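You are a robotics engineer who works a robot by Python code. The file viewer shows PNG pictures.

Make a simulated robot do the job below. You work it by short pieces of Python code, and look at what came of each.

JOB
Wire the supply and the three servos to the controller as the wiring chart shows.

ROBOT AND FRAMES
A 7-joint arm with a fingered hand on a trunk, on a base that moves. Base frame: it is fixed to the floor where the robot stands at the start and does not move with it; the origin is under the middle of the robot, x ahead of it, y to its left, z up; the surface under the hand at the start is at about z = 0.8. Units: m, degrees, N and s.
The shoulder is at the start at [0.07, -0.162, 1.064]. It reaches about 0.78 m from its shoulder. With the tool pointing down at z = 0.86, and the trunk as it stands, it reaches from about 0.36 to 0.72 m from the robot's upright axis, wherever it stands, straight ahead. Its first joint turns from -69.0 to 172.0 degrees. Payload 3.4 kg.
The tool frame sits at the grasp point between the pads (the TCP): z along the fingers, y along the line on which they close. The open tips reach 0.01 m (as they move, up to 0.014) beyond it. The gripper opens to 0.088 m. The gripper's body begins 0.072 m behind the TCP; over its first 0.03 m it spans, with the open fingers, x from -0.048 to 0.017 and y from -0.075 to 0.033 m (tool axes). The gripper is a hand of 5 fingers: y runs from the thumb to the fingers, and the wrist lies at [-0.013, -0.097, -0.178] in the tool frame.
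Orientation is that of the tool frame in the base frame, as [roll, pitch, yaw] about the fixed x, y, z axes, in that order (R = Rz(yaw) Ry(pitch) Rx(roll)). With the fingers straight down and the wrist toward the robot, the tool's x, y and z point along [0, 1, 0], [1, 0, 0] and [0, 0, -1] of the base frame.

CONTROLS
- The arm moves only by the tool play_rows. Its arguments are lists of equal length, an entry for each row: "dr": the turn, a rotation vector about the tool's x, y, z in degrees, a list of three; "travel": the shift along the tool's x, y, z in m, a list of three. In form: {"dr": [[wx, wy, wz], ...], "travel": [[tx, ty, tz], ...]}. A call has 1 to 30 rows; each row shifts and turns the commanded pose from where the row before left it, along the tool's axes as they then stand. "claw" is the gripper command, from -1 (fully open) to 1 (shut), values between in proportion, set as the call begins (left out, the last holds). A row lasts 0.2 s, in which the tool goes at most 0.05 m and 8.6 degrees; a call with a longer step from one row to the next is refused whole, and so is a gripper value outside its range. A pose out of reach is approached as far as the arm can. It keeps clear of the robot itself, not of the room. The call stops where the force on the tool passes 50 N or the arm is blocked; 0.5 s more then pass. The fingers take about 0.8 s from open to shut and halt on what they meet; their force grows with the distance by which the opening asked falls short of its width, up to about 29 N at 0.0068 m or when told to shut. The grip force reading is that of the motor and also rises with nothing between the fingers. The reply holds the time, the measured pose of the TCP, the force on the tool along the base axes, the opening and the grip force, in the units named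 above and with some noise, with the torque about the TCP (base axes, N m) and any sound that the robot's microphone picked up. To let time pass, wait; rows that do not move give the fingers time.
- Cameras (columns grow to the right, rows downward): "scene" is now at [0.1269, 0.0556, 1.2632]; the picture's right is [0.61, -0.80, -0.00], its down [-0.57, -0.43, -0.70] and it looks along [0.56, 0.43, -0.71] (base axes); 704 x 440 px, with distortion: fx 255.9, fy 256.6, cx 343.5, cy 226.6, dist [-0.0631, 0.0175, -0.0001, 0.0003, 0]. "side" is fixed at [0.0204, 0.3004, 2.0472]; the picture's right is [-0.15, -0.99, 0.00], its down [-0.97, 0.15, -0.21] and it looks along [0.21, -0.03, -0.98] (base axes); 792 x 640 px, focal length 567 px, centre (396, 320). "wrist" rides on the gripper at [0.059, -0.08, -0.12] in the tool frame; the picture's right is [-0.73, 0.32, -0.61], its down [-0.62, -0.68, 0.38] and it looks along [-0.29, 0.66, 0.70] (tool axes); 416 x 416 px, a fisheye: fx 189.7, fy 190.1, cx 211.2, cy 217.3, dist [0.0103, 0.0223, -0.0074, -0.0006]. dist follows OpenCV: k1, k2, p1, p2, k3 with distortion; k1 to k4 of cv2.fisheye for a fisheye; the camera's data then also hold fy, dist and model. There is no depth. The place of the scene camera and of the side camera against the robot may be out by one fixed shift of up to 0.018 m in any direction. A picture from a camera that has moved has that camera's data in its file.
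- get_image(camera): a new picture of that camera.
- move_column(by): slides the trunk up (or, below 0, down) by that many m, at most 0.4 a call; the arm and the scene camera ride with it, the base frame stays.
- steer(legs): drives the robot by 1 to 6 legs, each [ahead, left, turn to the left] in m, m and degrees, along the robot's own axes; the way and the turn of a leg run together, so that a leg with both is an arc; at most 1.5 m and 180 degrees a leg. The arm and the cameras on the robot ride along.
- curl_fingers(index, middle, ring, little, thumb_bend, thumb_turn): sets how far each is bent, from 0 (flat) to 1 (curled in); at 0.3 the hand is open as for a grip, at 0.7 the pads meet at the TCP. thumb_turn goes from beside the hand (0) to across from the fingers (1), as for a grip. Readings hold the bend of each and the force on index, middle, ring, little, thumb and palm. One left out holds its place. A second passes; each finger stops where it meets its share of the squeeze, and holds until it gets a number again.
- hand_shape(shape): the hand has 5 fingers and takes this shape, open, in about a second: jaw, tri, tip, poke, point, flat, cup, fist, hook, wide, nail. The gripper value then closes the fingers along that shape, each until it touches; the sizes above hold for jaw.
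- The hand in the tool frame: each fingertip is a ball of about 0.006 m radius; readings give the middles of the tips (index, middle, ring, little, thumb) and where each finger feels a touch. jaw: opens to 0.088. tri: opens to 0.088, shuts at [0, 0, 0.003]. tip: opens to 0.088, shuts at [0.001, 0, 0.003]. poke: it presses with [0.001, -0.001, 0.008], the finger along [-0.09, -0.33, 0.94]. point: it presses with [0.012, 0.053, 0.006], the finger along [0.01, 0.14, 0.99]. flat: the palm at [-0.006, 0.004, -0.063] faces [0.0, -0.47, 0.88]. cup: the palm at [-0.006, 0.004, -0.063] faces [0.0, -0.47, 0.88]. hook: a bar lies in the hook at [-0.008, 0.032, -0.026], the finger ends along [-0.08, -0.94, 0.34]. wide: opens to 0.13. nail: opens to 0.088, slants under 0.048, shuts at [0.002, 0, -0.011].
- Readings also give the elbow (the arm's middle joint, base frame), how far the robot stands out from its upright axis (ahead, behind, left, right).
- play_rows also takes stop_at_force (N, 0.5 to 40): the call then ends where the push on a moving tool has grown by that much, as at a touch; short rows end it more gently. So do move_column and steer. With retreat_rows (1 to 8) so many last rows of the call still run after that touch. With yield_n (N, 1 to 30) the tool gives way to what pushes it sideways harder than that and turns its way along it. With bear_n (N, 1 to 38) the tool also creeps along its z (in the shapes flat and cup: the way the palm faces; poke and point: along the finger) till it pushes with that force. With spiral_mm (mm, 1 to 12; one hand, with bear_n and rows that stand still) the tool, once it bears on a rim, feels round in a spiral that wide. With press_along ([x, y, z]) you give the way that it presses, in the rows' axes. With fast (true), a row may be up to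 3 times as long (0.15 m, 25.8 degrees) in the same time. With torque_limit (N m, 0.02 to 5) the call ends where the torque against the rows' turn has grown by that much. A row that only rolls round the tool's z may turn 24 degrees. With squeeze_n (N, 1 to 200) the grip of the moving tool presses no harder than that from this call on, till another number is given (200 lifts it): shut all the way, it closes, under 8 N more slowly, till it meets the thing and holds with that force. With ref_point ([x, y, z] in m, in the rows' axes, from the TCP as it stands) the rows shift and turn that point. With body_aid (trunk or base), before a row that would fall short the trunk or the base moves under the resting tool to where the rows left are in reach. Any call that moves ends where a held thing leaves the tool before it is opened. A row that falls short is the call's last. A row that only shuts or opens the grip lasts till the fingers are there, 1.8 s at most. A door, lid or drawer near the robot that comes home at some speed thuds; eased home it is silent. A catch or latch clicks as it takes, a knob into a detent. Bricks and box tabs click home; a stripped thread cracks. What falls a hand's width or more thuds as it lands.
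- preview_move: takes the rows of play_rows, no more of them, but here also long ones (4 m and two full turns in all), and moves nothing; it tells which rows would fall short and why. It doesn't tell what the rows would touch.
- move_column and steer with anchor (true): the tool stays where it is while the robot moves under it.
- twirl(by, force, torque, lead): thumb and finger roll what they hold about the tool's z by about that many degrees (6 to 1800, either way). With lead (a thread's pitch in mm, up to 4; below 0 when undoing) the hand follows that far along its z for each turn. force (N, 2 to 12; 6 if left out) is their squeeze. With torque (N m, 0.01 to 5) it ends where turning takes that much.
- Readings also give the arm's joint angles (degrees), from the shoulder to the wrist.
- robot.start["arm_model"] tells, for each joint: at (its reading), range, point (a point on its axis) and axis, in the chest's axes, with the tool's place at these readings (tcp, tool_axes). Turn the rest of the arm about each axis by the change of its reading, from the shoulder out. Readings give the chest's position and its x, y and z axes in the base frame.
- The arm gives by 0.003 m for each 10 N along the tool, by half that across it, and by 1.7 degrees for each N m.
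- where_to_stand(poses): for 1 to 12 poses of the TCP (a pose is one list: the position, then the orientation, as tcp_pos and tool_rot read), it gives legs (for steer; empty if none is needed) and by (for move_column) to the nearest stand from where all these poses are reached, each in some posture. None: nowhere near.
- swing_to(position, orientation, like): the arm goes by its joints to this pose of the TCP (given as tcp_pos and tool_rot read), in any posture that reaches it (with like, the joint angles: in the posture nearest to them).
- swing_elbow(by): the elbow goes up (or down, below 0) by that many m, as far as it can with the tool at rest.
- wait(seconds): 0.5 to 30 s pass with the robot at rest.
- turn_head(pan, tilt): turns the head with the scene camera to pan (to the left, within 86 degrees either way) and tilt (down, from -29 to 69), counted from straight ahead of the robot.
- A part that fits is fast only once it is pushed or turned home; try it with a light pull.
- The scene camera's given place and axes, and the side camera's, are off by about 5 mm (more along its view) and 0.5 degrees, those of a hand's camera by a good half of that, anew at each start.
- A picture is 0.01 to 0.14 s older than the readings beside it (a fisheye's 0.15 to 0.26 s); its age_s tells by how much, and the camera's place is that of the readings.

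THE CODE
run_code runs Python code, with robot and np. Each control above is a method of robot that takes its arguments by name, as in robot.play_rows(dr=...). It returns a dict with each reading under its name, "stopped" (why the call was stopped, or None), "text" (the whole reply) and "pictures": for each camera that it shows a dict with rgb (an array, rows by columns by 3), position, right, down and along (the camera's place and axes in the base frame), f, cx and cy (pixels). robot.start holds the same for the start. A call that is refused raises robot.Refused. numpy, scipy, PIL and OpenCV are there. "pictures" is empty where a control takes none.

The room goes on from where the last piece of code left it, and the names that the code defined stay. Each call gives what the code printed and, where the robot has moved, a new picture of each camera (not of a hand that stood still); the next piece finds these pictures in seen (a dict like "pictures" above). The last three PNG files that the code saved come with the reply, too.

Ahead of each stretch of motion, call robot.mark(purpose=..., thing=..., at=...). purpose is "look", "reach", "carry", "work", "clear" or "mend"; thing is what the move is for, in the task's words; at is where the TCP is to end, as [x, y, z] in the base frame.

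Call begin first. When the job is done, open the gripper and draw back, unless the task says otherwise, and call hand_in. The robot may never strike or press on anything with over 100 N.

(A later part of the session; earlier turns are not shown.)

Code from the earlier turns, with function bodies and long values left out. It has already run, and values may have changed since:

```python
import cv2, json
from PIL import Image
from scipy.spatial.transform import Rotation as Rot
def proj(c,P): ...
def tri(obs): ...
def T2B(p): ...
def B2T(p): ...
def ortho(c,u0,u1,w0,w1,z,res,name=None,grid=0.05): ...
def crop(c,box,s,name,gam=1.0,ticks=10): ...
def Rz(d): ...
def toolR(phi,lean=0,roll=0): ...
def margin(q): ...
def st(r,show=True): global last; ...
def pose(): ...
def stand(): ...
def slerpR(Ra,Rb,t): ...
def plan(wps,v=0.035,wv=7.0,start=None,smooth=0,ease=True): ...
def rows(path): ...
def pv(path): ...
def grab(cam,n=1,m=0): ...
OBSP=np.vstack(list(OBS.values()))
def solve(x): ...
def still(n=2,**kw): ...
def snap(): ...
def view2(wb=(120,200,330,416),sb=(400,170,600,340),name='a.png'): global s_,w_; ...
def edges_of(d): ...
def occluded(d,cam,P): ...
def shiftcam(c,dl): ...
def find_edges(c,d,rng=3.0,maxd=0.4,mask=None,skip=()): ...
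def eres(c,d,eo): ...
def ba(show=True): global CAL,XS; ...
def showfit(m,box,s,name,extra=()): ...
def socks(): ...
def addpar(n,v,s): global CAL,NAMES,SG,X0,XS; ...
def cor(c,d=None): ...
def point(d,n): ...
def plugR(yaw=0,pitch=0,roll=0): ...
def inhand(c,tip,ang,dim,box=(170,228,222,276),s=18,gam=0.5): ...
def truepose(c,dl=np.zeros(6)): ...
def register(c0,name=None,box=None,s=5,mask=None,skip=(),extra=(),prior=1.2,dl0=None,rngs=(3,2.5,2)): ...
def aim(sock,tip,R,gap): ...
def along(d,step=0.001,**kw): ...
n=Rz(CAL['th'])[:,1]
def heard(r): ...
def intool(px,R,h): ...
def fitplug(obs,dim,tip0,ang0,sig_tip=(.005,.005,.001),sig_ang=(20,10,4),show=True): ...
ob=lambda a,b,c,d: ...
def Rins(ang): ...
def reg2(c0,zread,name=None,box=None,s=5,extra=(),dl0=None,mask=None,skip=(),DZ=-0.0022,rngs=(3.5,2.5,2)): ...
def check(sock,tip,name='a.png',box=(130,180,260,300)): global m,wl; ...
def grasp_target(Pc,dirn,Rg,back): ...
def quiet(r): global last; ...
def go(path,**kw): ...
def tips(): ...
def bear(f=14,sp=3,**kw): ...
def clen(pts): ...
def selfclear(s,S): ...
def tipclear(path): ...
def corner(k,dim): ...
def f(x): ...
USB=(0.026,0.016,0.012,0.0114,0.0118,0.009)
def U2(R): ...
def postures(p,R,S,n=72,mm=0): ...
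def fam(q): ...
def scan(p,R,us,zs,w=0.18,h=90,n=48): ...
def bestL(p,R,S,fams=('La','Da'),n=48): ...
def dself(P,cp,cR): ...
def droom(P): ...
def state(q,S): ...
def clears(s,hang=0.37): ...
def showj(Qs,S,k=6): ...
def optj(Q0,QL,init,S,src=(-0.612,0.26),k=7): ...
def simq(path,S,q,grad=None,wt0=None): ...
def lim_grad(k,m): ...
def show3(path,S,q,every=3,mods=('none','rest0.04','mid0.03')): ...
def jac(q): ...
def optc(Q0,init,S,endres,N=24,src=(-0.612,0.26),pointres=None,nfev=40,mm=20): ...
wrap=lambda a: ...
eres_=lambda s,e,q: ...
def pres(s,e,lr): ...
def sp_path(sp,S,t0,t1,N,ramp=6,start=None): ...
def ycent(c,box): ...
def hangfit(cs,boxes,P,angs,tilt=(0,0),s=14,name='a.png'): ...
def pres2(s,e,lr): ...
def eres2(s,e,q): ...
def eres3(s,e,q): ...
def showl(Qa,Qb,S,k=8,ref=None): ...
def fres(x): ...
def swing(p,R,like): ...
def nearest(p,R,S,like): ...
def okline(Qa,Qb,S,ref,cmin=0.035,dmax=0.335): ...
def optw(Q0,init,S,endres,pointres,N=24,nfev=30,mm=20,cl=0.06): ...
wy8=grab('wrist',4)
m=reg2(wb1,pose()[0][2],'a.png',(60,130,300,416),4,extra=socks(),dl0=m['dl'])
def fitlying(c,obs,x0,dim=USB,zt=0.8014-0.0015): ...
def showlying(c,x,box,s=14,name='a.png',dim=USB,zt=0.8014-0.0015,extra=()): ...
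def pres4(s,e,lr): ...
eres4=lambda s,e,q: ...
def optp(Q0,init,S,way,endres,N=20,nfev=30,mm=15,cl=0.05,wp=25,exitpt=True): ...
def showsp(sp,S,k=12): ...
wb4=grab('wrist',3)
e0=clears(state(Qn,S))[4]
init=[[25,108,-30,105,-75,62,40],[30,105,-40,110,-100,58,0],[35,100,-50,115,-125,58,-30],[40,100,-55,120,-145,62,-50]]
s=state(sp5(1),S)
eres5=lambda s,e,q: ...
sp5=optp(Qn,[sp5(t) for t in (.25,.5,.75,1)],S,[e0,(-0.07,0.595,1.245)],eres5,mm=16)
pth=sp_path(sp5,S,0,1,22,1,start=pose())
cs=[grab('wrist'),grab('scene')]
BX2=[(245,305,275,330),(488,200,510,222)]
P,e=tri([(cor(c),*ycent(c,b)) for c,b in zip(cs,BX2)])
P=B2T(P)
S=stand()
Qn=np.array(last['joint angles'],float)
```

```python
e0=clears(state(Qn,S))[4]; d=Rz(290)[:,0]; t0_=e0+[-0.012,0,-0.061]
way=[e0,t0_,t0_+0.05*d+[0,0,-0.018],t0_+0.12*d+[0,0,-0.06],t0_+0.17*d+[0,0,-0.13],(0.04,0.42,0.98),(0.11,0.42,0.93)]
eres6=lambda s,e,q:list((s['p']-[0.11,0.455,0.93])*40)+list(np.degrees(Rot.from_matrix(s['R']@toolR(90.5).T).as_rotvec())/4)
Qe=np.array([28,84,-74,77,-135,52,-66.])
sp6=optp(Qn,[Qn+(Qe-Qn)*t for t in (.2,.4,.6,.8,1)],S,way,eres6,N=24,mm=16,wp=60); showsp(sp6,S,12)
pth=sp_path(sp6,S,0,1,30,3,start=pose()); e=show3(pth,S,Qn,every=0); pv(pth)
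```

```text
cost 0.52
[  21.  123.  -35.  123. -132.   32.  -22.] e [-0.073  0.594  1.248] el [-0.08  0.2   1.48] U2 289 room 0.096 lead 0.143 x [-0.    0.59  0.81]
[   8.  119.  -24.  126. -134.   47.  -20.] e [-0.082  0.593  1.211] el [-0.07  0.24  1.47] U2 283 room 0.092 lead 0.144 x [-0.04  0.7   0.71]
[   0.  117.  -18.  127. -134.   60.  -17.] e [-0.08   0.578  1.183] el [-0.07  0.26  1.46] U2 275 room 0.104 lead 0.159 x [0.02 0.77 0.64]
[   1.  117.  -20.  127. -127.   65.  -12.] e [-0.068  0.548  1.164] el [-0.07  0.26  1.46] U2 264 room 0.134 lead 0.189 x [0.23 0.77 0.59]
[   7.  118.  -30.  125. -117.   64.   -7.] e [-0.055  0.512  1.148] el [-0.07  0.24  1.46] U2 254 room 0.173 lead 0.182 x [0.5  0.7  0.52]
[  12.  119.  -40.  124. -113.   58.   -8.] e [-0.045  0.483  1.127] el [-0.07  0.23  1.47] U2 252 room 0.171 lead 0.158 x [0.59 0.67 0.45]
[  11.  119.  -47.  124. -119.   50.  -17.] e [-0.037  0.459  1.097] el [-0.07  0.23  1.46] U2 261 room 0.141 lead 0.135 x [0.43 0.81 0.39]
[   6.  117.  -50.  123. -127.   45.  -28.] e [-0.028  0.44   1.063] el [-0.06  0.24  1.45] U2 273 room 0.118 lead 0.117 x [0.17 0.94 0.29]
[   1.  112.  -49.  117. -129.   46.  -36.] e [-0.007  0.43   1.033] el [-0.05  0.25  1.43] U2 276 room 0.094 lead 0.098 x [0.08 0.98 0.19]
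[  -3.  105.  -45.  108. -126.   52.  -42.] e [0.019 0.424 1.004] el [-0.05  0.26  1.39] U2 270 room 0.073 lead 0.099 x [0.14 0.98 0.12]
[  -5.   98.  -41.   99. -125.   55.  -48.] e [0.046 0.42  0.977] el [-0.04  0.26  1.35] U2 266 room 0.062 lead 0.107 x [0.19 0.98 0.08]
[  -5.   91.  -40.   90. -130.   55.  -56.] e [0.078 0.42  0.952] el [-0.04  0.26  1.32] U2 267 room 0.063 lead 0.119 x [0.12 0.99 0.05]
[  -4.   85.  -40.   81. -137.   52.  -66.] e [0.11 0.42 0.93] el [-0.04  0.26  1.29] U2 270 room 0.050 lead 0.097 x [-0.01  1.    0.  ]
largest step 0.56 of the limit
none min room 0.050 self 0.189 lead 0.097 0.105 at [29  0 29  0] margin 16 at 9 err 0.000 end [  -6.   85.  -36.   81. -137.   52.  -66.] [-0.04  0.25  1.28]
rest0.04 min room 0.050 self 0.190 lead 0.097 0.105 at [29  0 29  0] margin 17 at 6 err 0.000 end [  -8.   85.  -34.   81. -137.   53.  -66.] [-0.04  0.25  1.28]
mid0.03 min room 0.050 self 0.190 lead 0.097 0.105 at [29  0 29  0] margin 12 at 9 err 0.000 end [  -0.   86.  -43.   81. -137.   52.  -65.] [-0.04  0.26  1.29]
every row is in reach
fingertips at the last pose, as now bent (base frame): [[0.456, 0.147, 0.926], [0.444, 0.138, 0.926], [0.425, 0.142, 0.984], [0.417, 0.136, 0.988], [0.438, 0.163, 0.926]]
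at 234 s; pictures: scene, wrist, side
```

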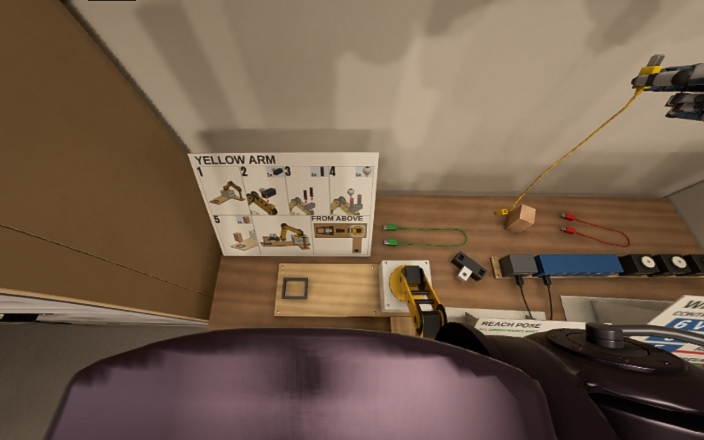

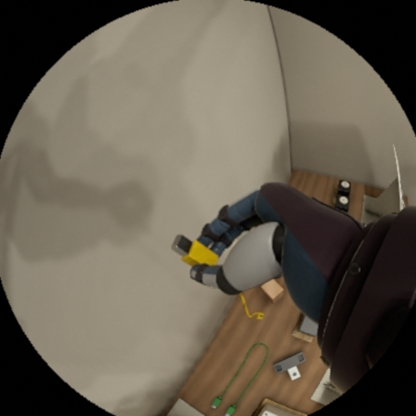

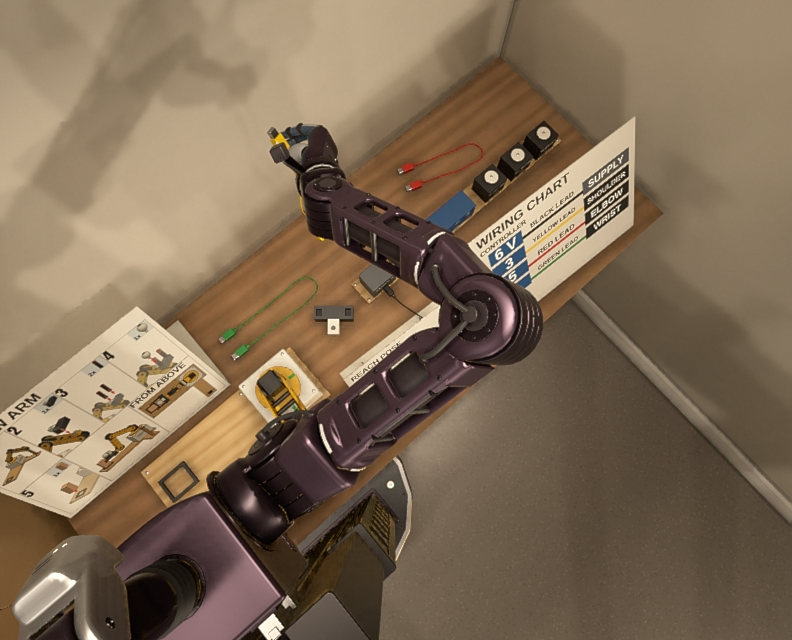

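```python
p,R=pose(); Rf=toolR(90.5); e0=p-0.035*R[:,0]; t0_=e0+[-0.012,0,-0.061]
way=[t0_,t0_+0.05*d+[0,0,-0.018],t0_+0.12*d+[0,0,-0.06],t0_+0.17*d+[0,0,-0.13],np.array((0.04,0.42,0.98)),np.array((0.11,0.42,0.93))]
Wp=[(w+0.035*slerpR(R,Rf,a)[:,0],slerpR(R,Rf,a)) for w,a in zip(way,(0,0.05,0.25,0.5,0.8,1))]
pth=plan(Wp,v=0.019,wv=6,smooth=6); print(len(pth)); e=show3(pth,S,Qn,every=0)
dr,tr=rows(pth); txt=robot.preview_move(dr=dr[:30],travel=tr[:30])['text']; print(txt[:200])
if 'every row' in txt and min(margin(x) for x in e)>8 and len(pth)<=31:
    r=go(pth); st(r); print(r['fingertips'][:2],r['fingertips'][4])
    wy9=grab('wrist',8); wy9['st']=3; d8=grab('side',2); s8=grab('scene',2)
    Image.fromarray(np.hstack([ortho(cor(c),-0.14,0.1,0.42,0.68,0.812,0.0004,None,0.02) for c in (d8,s8)])).save('a.png')
    crop(wy9,(165,222,235,287),14,'b.png',0.5,5)
```

```text
28
none min room 0.050 self 0.183 lead 0.095 0.104 at [26 10 17  1] margin 5 at 14 err 0.000 end [   8.   86.  -52.   81. -136.   51.  -65.] [-0.04  0.26  1.29]
rest0.04 min room 0.050 self 0.183 lead 0.095 0.104 at [26 10 17  1] margin 11 at 14 err 0.000 end [  30.   87.  -77.   81. -135.   50.  -63.] [-0.04  0.27  1.29]
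mid0.03 min room 0.050 self 0.183 lead 0.095 0.104 at [26 10 17  1] margin 9 at 14 err 0.000 end [  17.   86.  -63.   81. -136.   51.  -64.] [-0.04  0.26  1.29]
every row is in reach
fingertips at the last pose, as now bent (base frame): [[0.457, 0.148, 0.926], [0.445, 0.139, 0.926], [0.426, 0.142, 0.984], [0.417, 0.137, 0.988], [0.438, 0.163, 0.926]]
t 240.0 stop  p [0.1108 0.457  0.9279] phi 90.7 zdir [ 0.005  0.002 -1.   ] F [-0.7 -1.  -0.8] w 0.0088 gf 12.0
   q [20.8, 86.7, -66.5, 81.5, -136.3, 51.0, -63.0] el [-0.044  0.264  1.293] stand [-0.506  0.167 90.146  1.331]
t 240.0 stop None p [0.1108 0.457  0.9279] phi 90.7 zdir [ 0.005  0.002 -1.   ] F [-0.7 -1.  -0.8] w 0.0088 gf 12.0
   q [20.8, 86.7, -66.5, 81.5, -136.3, 51.0, -63.0] el [-0.044  0.264  1.293] stand [-0.506  0.167 90.146  1.331]
[[0.0085, 0.0076, 0.0038], [-0.0078, 0.0085, 0.0028]] [0.0013, -0.0151, 0.0017]
at 240 s; pictures: scene, wrist, side, a.png, b.png
```

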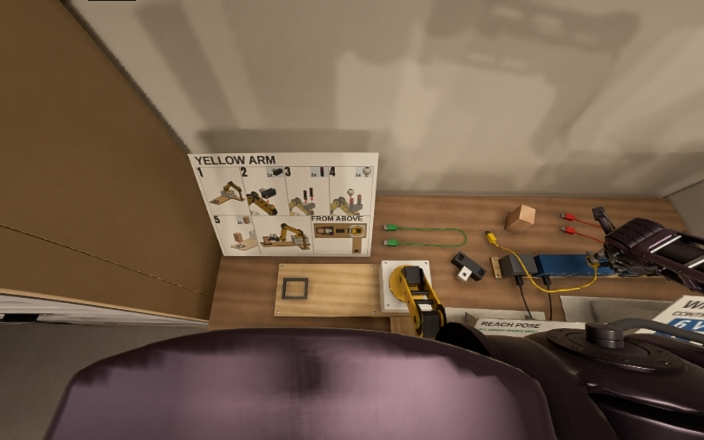

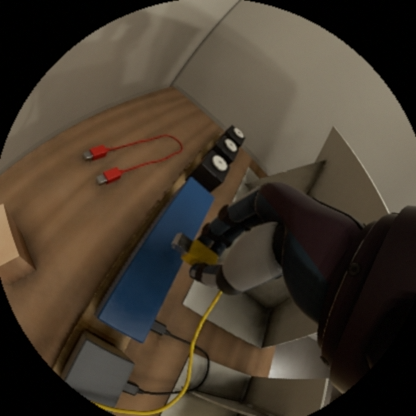

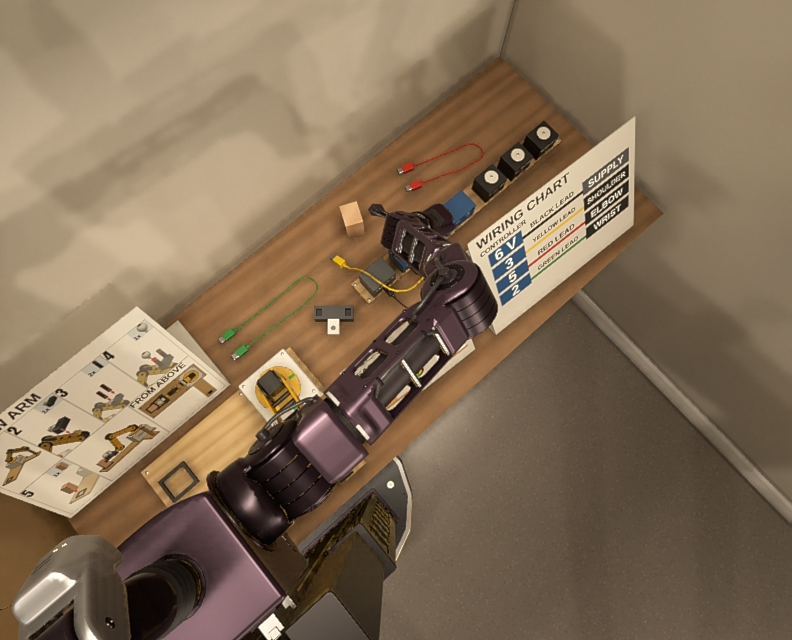

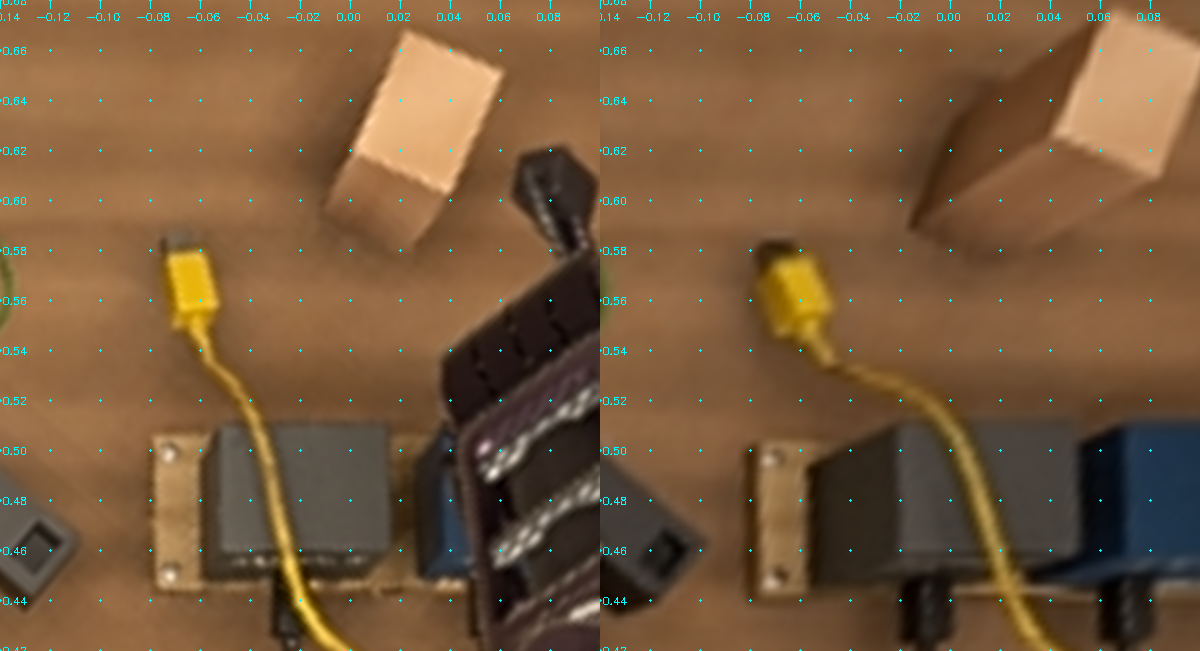

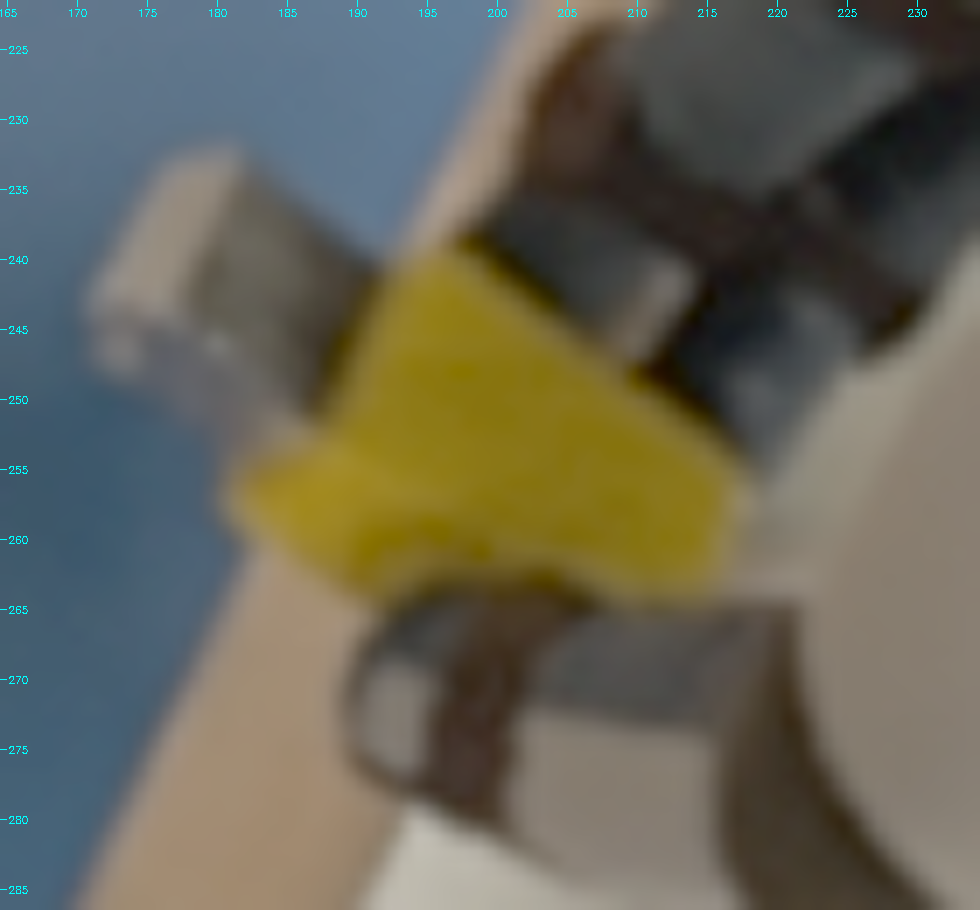

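```python
obs2=[(('t',1,-1,1),(181.9,231.4)),(('t',1,1,1),(177.2,243.6)),(('t',1,1,-1),(170.3,247.6)),(('t',1,-1,-1),(175.8,234.0)),(('b',1,-1,1),(195.5,238.0)),(('b',1,1,1),(187.8,254.0)),(('b',1,1,-1),(179.8,257.5)),(('b',-1,-1,1),(218.5,255.8))]
tip,ang=fitplug([(corner(k,USB),px) for k,px in obs2],USB,(0.028,-0.002,0.003),(0,0,0),sig_ang=(10,4,6))
Image.fromarray(inhand(wy9,tip,ang,USB,box=(165,225,225,272),s=18)).save('b.png')
m=reg2(wy9,pose()[0][2],'a.png',(60,120,280,416),3.4,extra=socks(),dl0=m['dl'])
print(truepose(wy9,m['dl'])[0]-pose()[0])
```

```text
tip [ 0.0278 -0.0036  0.0025] ang [-1.9  3.2  0.8] +- [0.3 0.5 0.8 0.8 1.1 1.5] res [ 0.4  0.2 -0.9  0.1  0.  -0.9  0.5  1.1 -0.1 -0.4  0.4  0.2 -0.2  0.  -0.2 -0.3]
reg [-3.74  0.93 -2.95 -0.07 -0.44 -0.06] n 129 mad 0.26 [-0.0022  0.0004 -0.0008]
at 240 s; pictures: b.png, a.png
```

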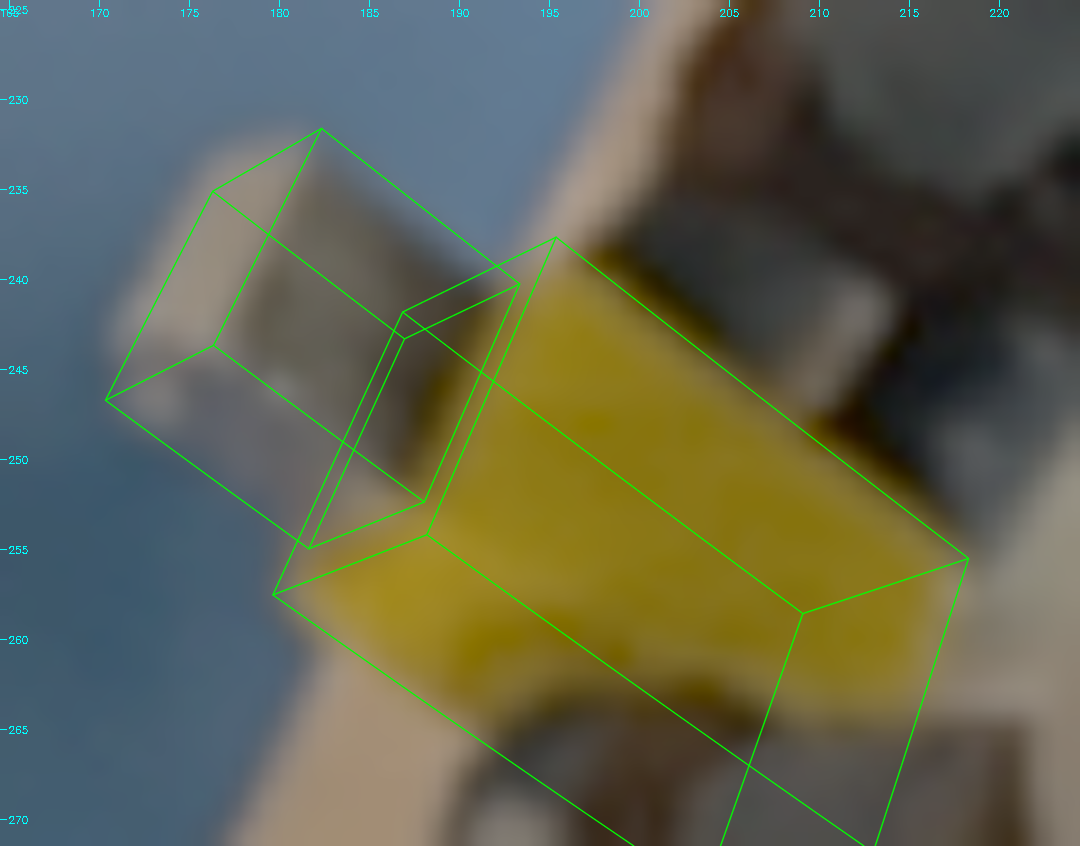

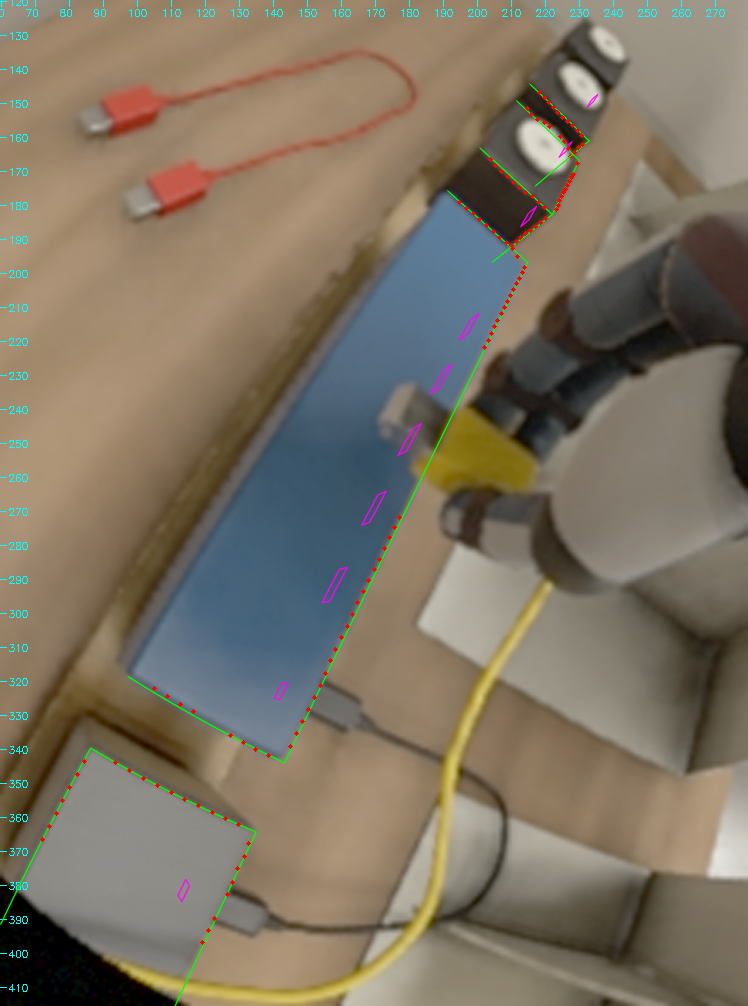

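```python
tip=np.array([0.0277,-0.0034,0.0029]); ang=(-1.9,1.5,0.5); Ri=Rins(ang)
offs=truepose(wy9,m['dl'])[0]-pose()[0]
tg=aim('k3',tip,Ri,0.006)+[0.0005,0,0.0007]-offs; print(tg,Ri.round(3))
pth=plan([(tg+[-0.012,0.0,0.06],Ri),(tg+[-0.004,0,0.02],Ri),(tg,Ri)],v=0.012,wv=5,smooth=6)
e=show3(pth,stand(),last['joint angles'],every=0,mods=('rest0.04',)); print(len(pth),tipclear(pth))
G_=OBSP[(abs(OBSP[:,0]-0.19)<0.012)&(OBSP[:,1]>0.33)&(OBSP[:,1]<0.42)&(OBSP[:,2]>0.803)]
ims=[]
for c,box,s in [(wb4,(180,50,300,170),7),(wy8,(150,230,290,370),6)]:
    cc=cor(c); im=crop(cc,box,s,None,0.6,10)
    for q in (proj(cc,T2B(G_-offs))-box[:2]+.5)*s: cv2.circle(im,(int(q[0]),int(q[1])),2,(0,255,0),-1)
    ims.append(im[:840])
Image.fromarray(np.hstack(ims)).save('a.png')
```

```text
[0.1616 0.4151 0.8348] [[ 0.024  1.     0.009]
 [ 0.999 -0.024 -0.026]
 [-0.026  0.01  -1.   ]]
rest0.04 min room 0.015 self 0.210 lead 0.039 0.107 at [11 11  7  7] margin 28 at 0 err 0.000 end [  28.   69.  -90.   46. -125.   30.  -69.] [-0.07  0.3   1.21]
13 [0.086 0.081 0.07  0.06  0.05  0.039 0.029 0.023 0.019 0.016 0.012 0.008 0.007]
at 240 s; pictures: a.png
```

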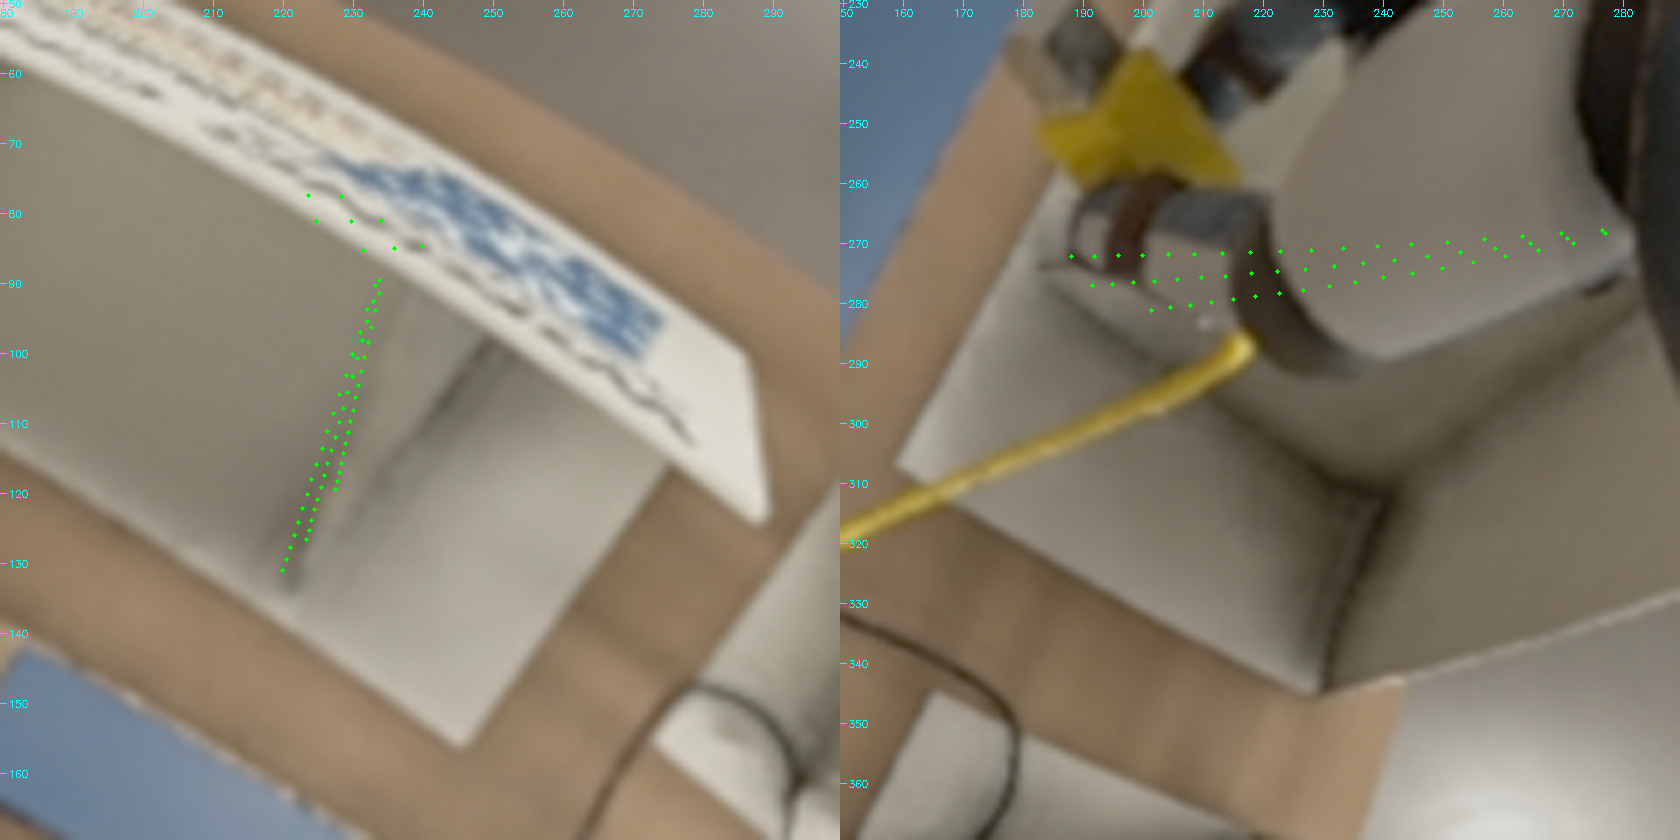

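```python
r=go(pth[:8]); 
if not r['stopped']:
    r=go(plan([(tg,Ri)],v=0.005,wv=3,ease=False),stop_at_force=3); st(r)
p_,R_=check('k3',tip,'a.png',box=(130,180,260,300))
Image.fromarray(inhand(wl,tip,ang,USB,box=(165,225,225,272),s=16)).save('b.png')
print(np.degrees(Rot.from_matrix(R_@Ri.T).as_rotvec()).round(2), last['fingertips'][:2],last['fingertips'][4])
```

```text
t 242.3 stop  p [0.1517 0.4154 0.887 ] phi 88.7 zdir [ 0.01  -0.028 -1.   ] F [ 0.1 -0.1 -0.9] w 0.0088 gf 11.5
   q [16.4, 81.4, -69.5, 66.2, -133.7, 40.5, -65.8] el [-0.048  0.267  1.259] stand [-0.506  0.167 90.146  1.331]
t 244.9 stop  p [0.1621 0.4147 0.8349] phi 88.7 zdir [ 0.01  -0.028 -1.   ] F [ 0.2 -0.6  0.1] w 0.0088 gf 12.2
   q [17.3, 69.4, -69.7, 47.2, -131.2, 34.0, -73.4] el [-0.066  0.286  1.207] stand [-0.506  0.167 90.146  1.331]
t 244.9 stop None p [0.1621 0.4147 0.8349] phi 88.7 zdir [ 0.01  -0.028 -1.   ] F [ 0.2 -0.6  0.1] w 0.0088 gf 12.2
   q [17.3, 69.4, -69.7, 47.2, -131.2, 34.0, -73.4] el [-0.066  0.286  1.207] stand [-0.506  0.167 90.146  1.331]
reg [-3.82  0.17 -1.78 -0.02 -0.8   0.03] n 196 mad 0.29 tip-socket [ 2.6 -5.8 -0.1]
[-0.17 -0.91  0.17] [[0.0087, 0.0087, 0.0047], [-0.0063, 0.0085, 0.0029]] [0.0012, -0.0141, 0.002]
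at 245 s; pictures: scene, wrist, side, a.png, b.png
```

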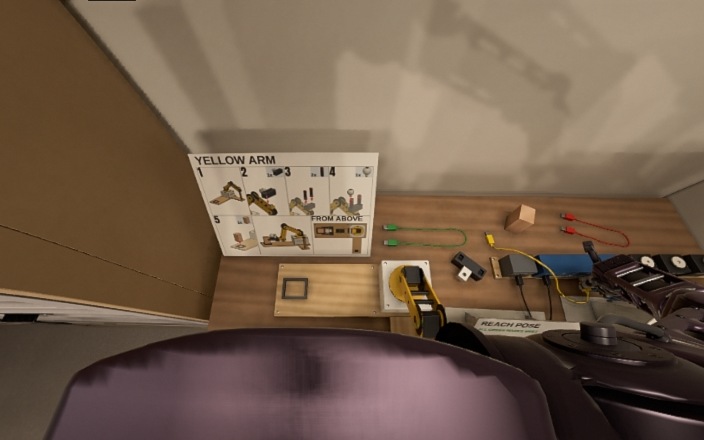

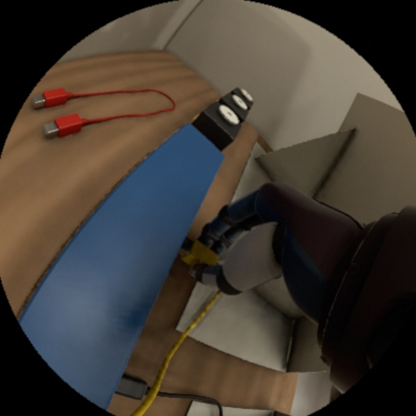

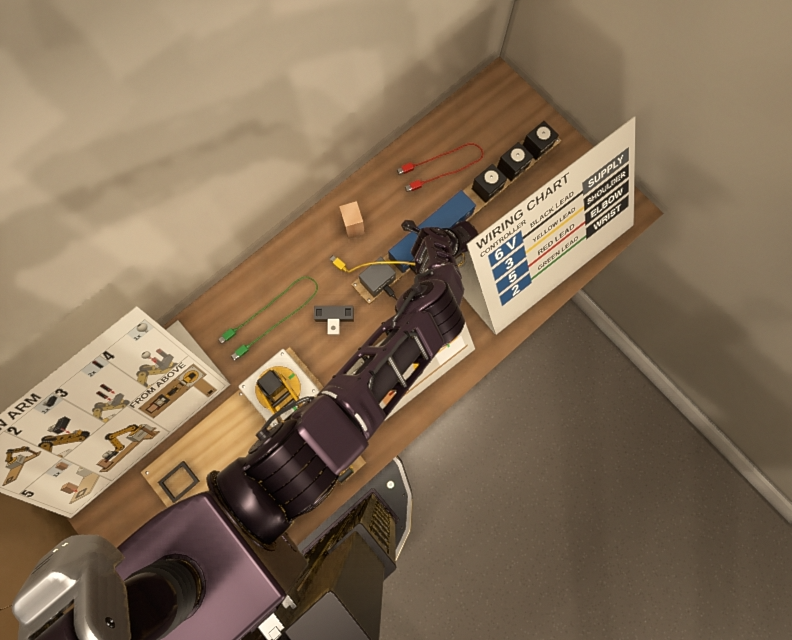

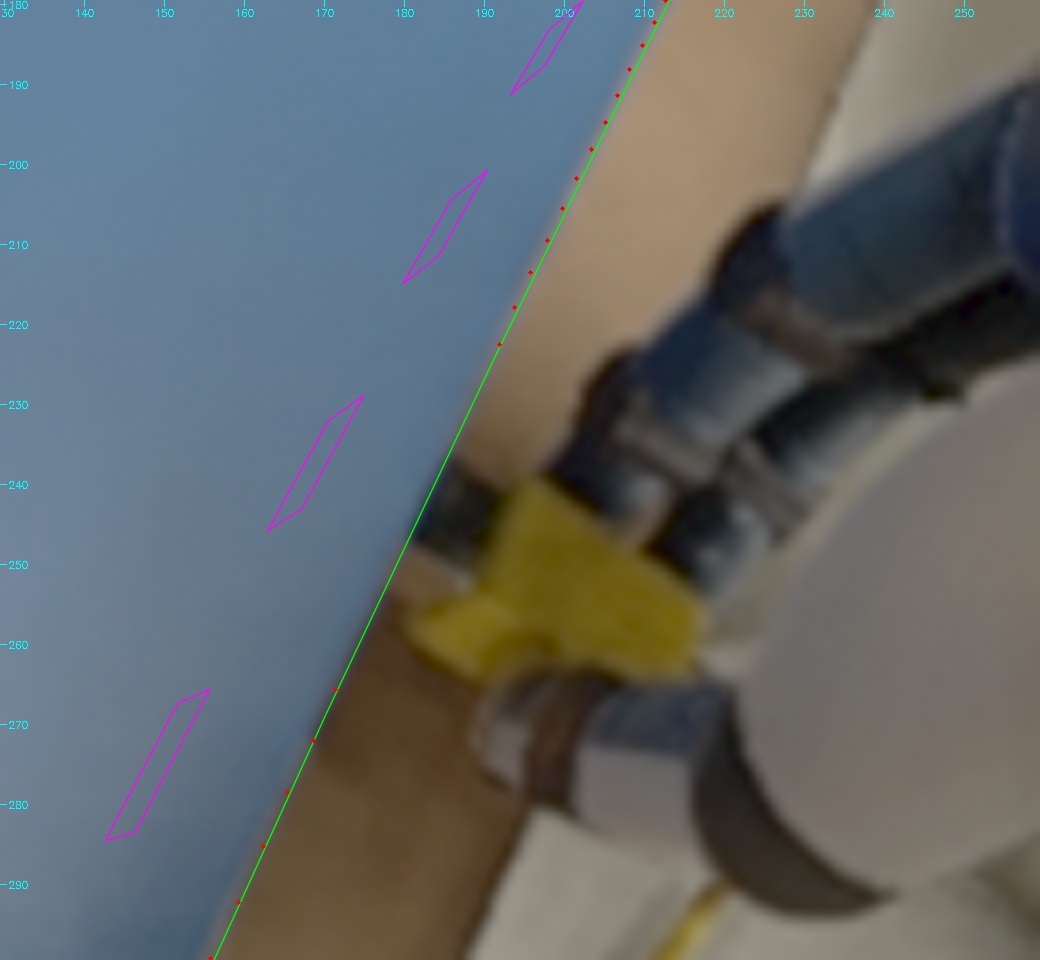

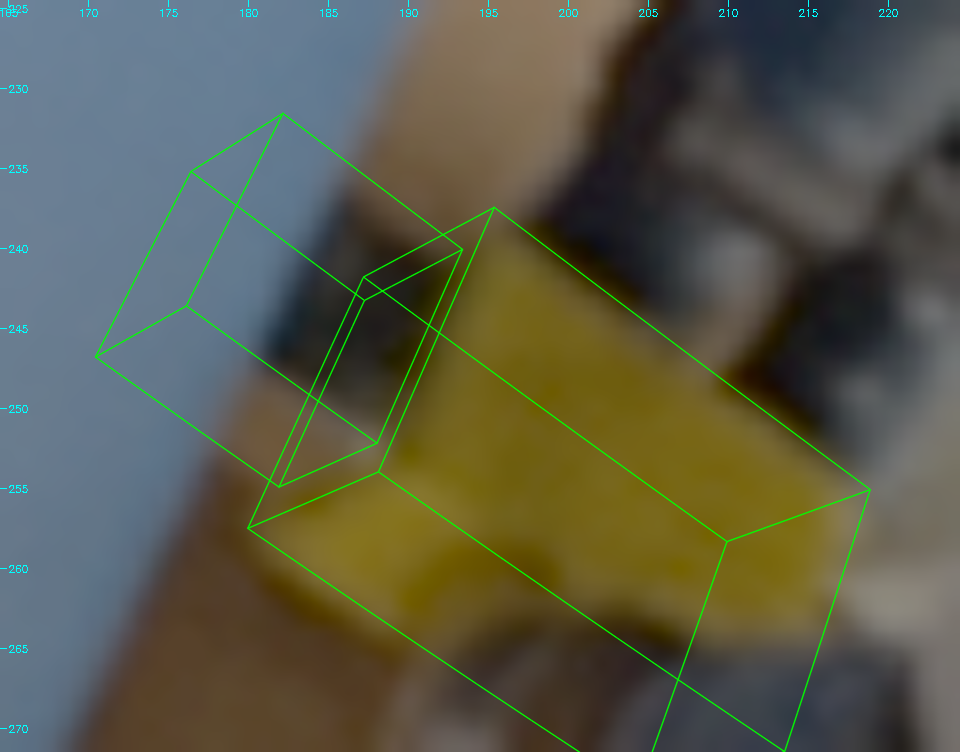

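```python
robot.mark(purpose='work',thing='yellow lead into port 3',at=T2B(pose()[0]+n*0.017).tolist())
p,R=pose(); p_start=p.copy(); dep0=-0.0058
a=p+[-0.0007,0,0.0007]+n*0.003
pth=[(p,R),(a,R)]+[(a+n*0.0015*i,R) for i in range(1,9)]
r=go(pth,stop_at_force=3); st(r); print('depth %.1f'%((dep0+(pose()[0]-p_start)@n)*1e3),r['fingertips'][:2],r['fingertips'][4],r['finger forces'],r['wrist_torque'])
p_,R_=check('k3',tip,None)
Image.fromarray(inhand(wl,tip,ang,USB,box=(165,215,235,280),s=14)).save('b.png')
```

```text
t 246.7 stop stopped in row 6: the force on the tool  p [0.1615 0.4215 0.8343] phi 88.7 zdir [ 0.012 -0.026 -1.   ] F [-0.3 -2.5  1.3] w 0.0088 gf 11.7
   q [18.5, 68.6, -69.5, 46.1, -131.0, 34.7, -74.8] el [-0.071  0.293  1.204] stand [-0.507  0.165 90.146  1.329]
t 246.7 stop stopped in row 6: the force on the tool changed by as much as was asked; the commanded pose now lies on the row's line, as far along as the tool got p [0.1615 0.4215 0.8343] phi 88.7 zdir [ 0.012 -0.026 -1.   ] F [-0.3 -2.5  1.3] w 0.0088 gf 11.7
   q [18.5, 68.6, -69.5, 46.1, -131.0, 34.7, -74.8] el [-0.071  0.293  1.204] stand [-0.507  0.165 90.146  1.329]
depth 1.0 [[0.0085, 0.0079, 0.003], [-0.0063, 0.0085, 0.0029]] [0.0002, -0.0139, 0.0027] [6.8, 4.2, 0.0, 0.0, 10.7, 0.0] [0.02, -0.04, -0.03]
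reg [-3.98  0.93 -2.81  0.03 -0.42  0.02] n 194 mad 0.21 tip-socket [ 1.7  1.  -0.2]
at 247 s; pictures: scene, wrist, side, b.png
```

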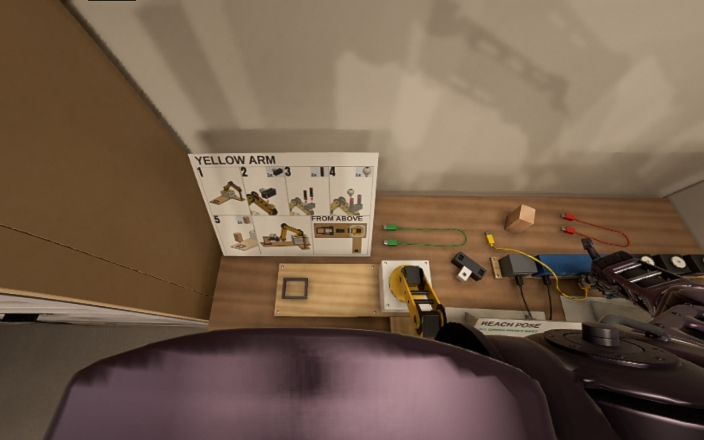

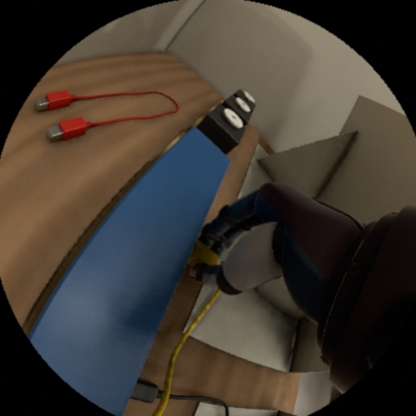

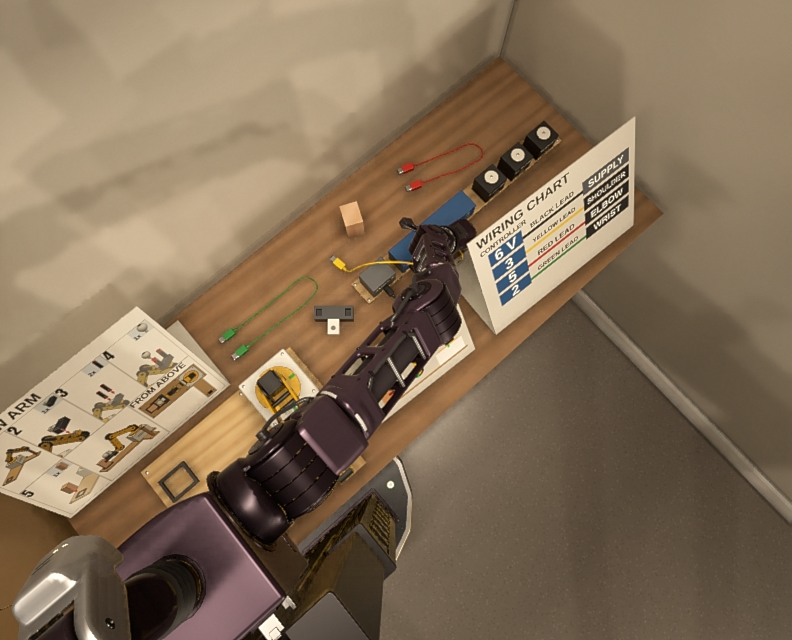

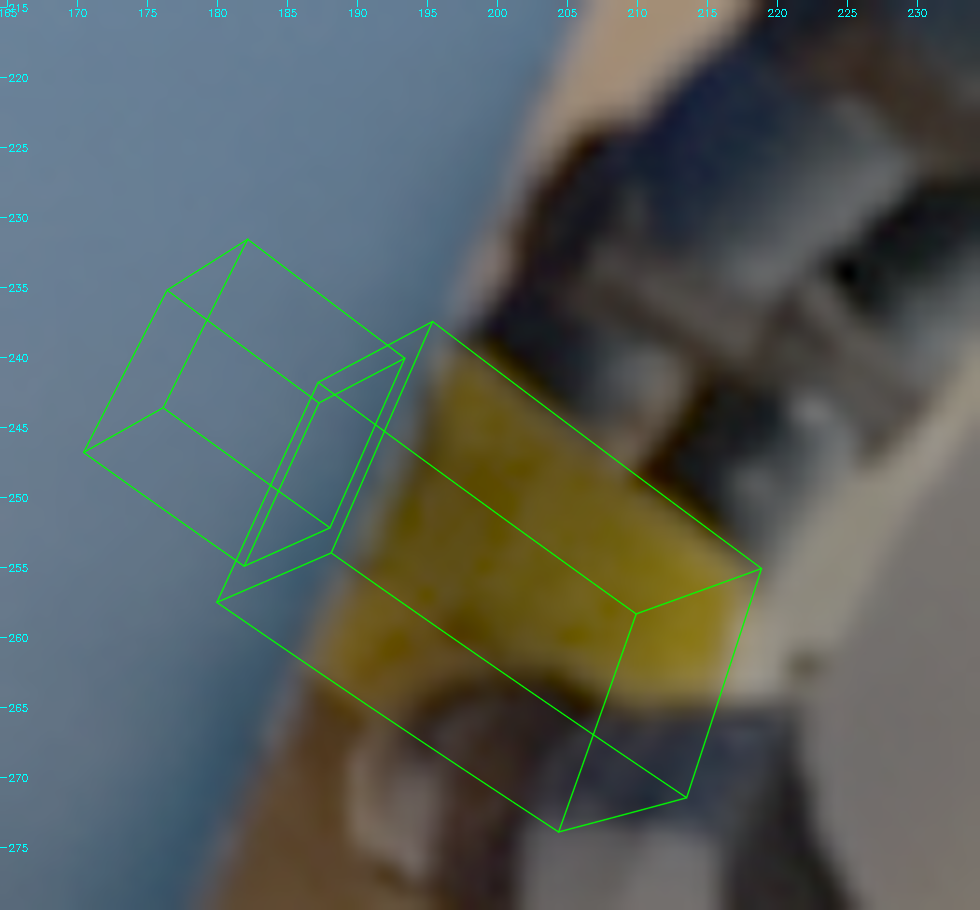

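```python
r=bear(14,3,squeeze_n=24); st(r); print('depth %.1f'%((dep0+(pose()[0]-p_start)@n)*1e3),r['fingertips'][:2],r['fingertips'][4])
p_,R_=check('k3',tip,None)
Image.fromarray(inhand(wl,tip,ang,USB,box=(165,205,245,280),s=12)).save('b.png')
```

```text
t 263.9 stop  p [0.1617 0.4231 0.8363] phi 88.2 zdir [ 0.008 -0.025 -1.   ] F [ 1.2 -7.1  0.3] w 0.0028 gf 24.4
   q [19.2, 68.3, -69.4, 45.3, -130.1, 35.1, -75.9] el [-0.072  0.292  1.202] stand [-0.507  0.164 90.133  1.33 ]
    None [] ['mean force: [-3.37, -4.0, 1.44]', 'the tool went since the first touch: [0.0005, -0.0001, 0.0012]'] [0.2 1.6 2. ] [-0.07, 0.0, -0.07]
   tips [0.011, 0.0079, 0.004] [0.0009, -0.0123, 0.0018] touch [[0.0106, 0.0044, 0.0045], [-0.0084, 0.0052, 0.0032], None, None, [0.0008, -0.0101, 0.0025]] [13.4, 20.1, 0.1, 0.1, 24.4, 0.0]
t 263.9 stop None p [0.1617 0.4231 0.8363] phi 88.2 zdir [ 0.008 -0.025 -1.   ] F [ 1.2 -7.1  0.3] w 0.0028 gf 24.4
   q [19.2, 68.3, -69.4, 45.3, -130.1, 35.1, -75.9] el [-0.072  0.292  1.202] stand [-0.507  0.164 90.133  1.33 ]
depth 2.6 [[0.011, 0.0079, 0.004], [-0.009, 0.0056, 0.0026]] [0.0009, -0.0123, 0.0018]
reg [-4.49  1.05 -2.1   0.04 -0.42 -0.02] n 195 mad 0.22 tip-socket [2.2 2.9 1.2]
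at 264 s; pictures: scene, wrist, side, b.png
```

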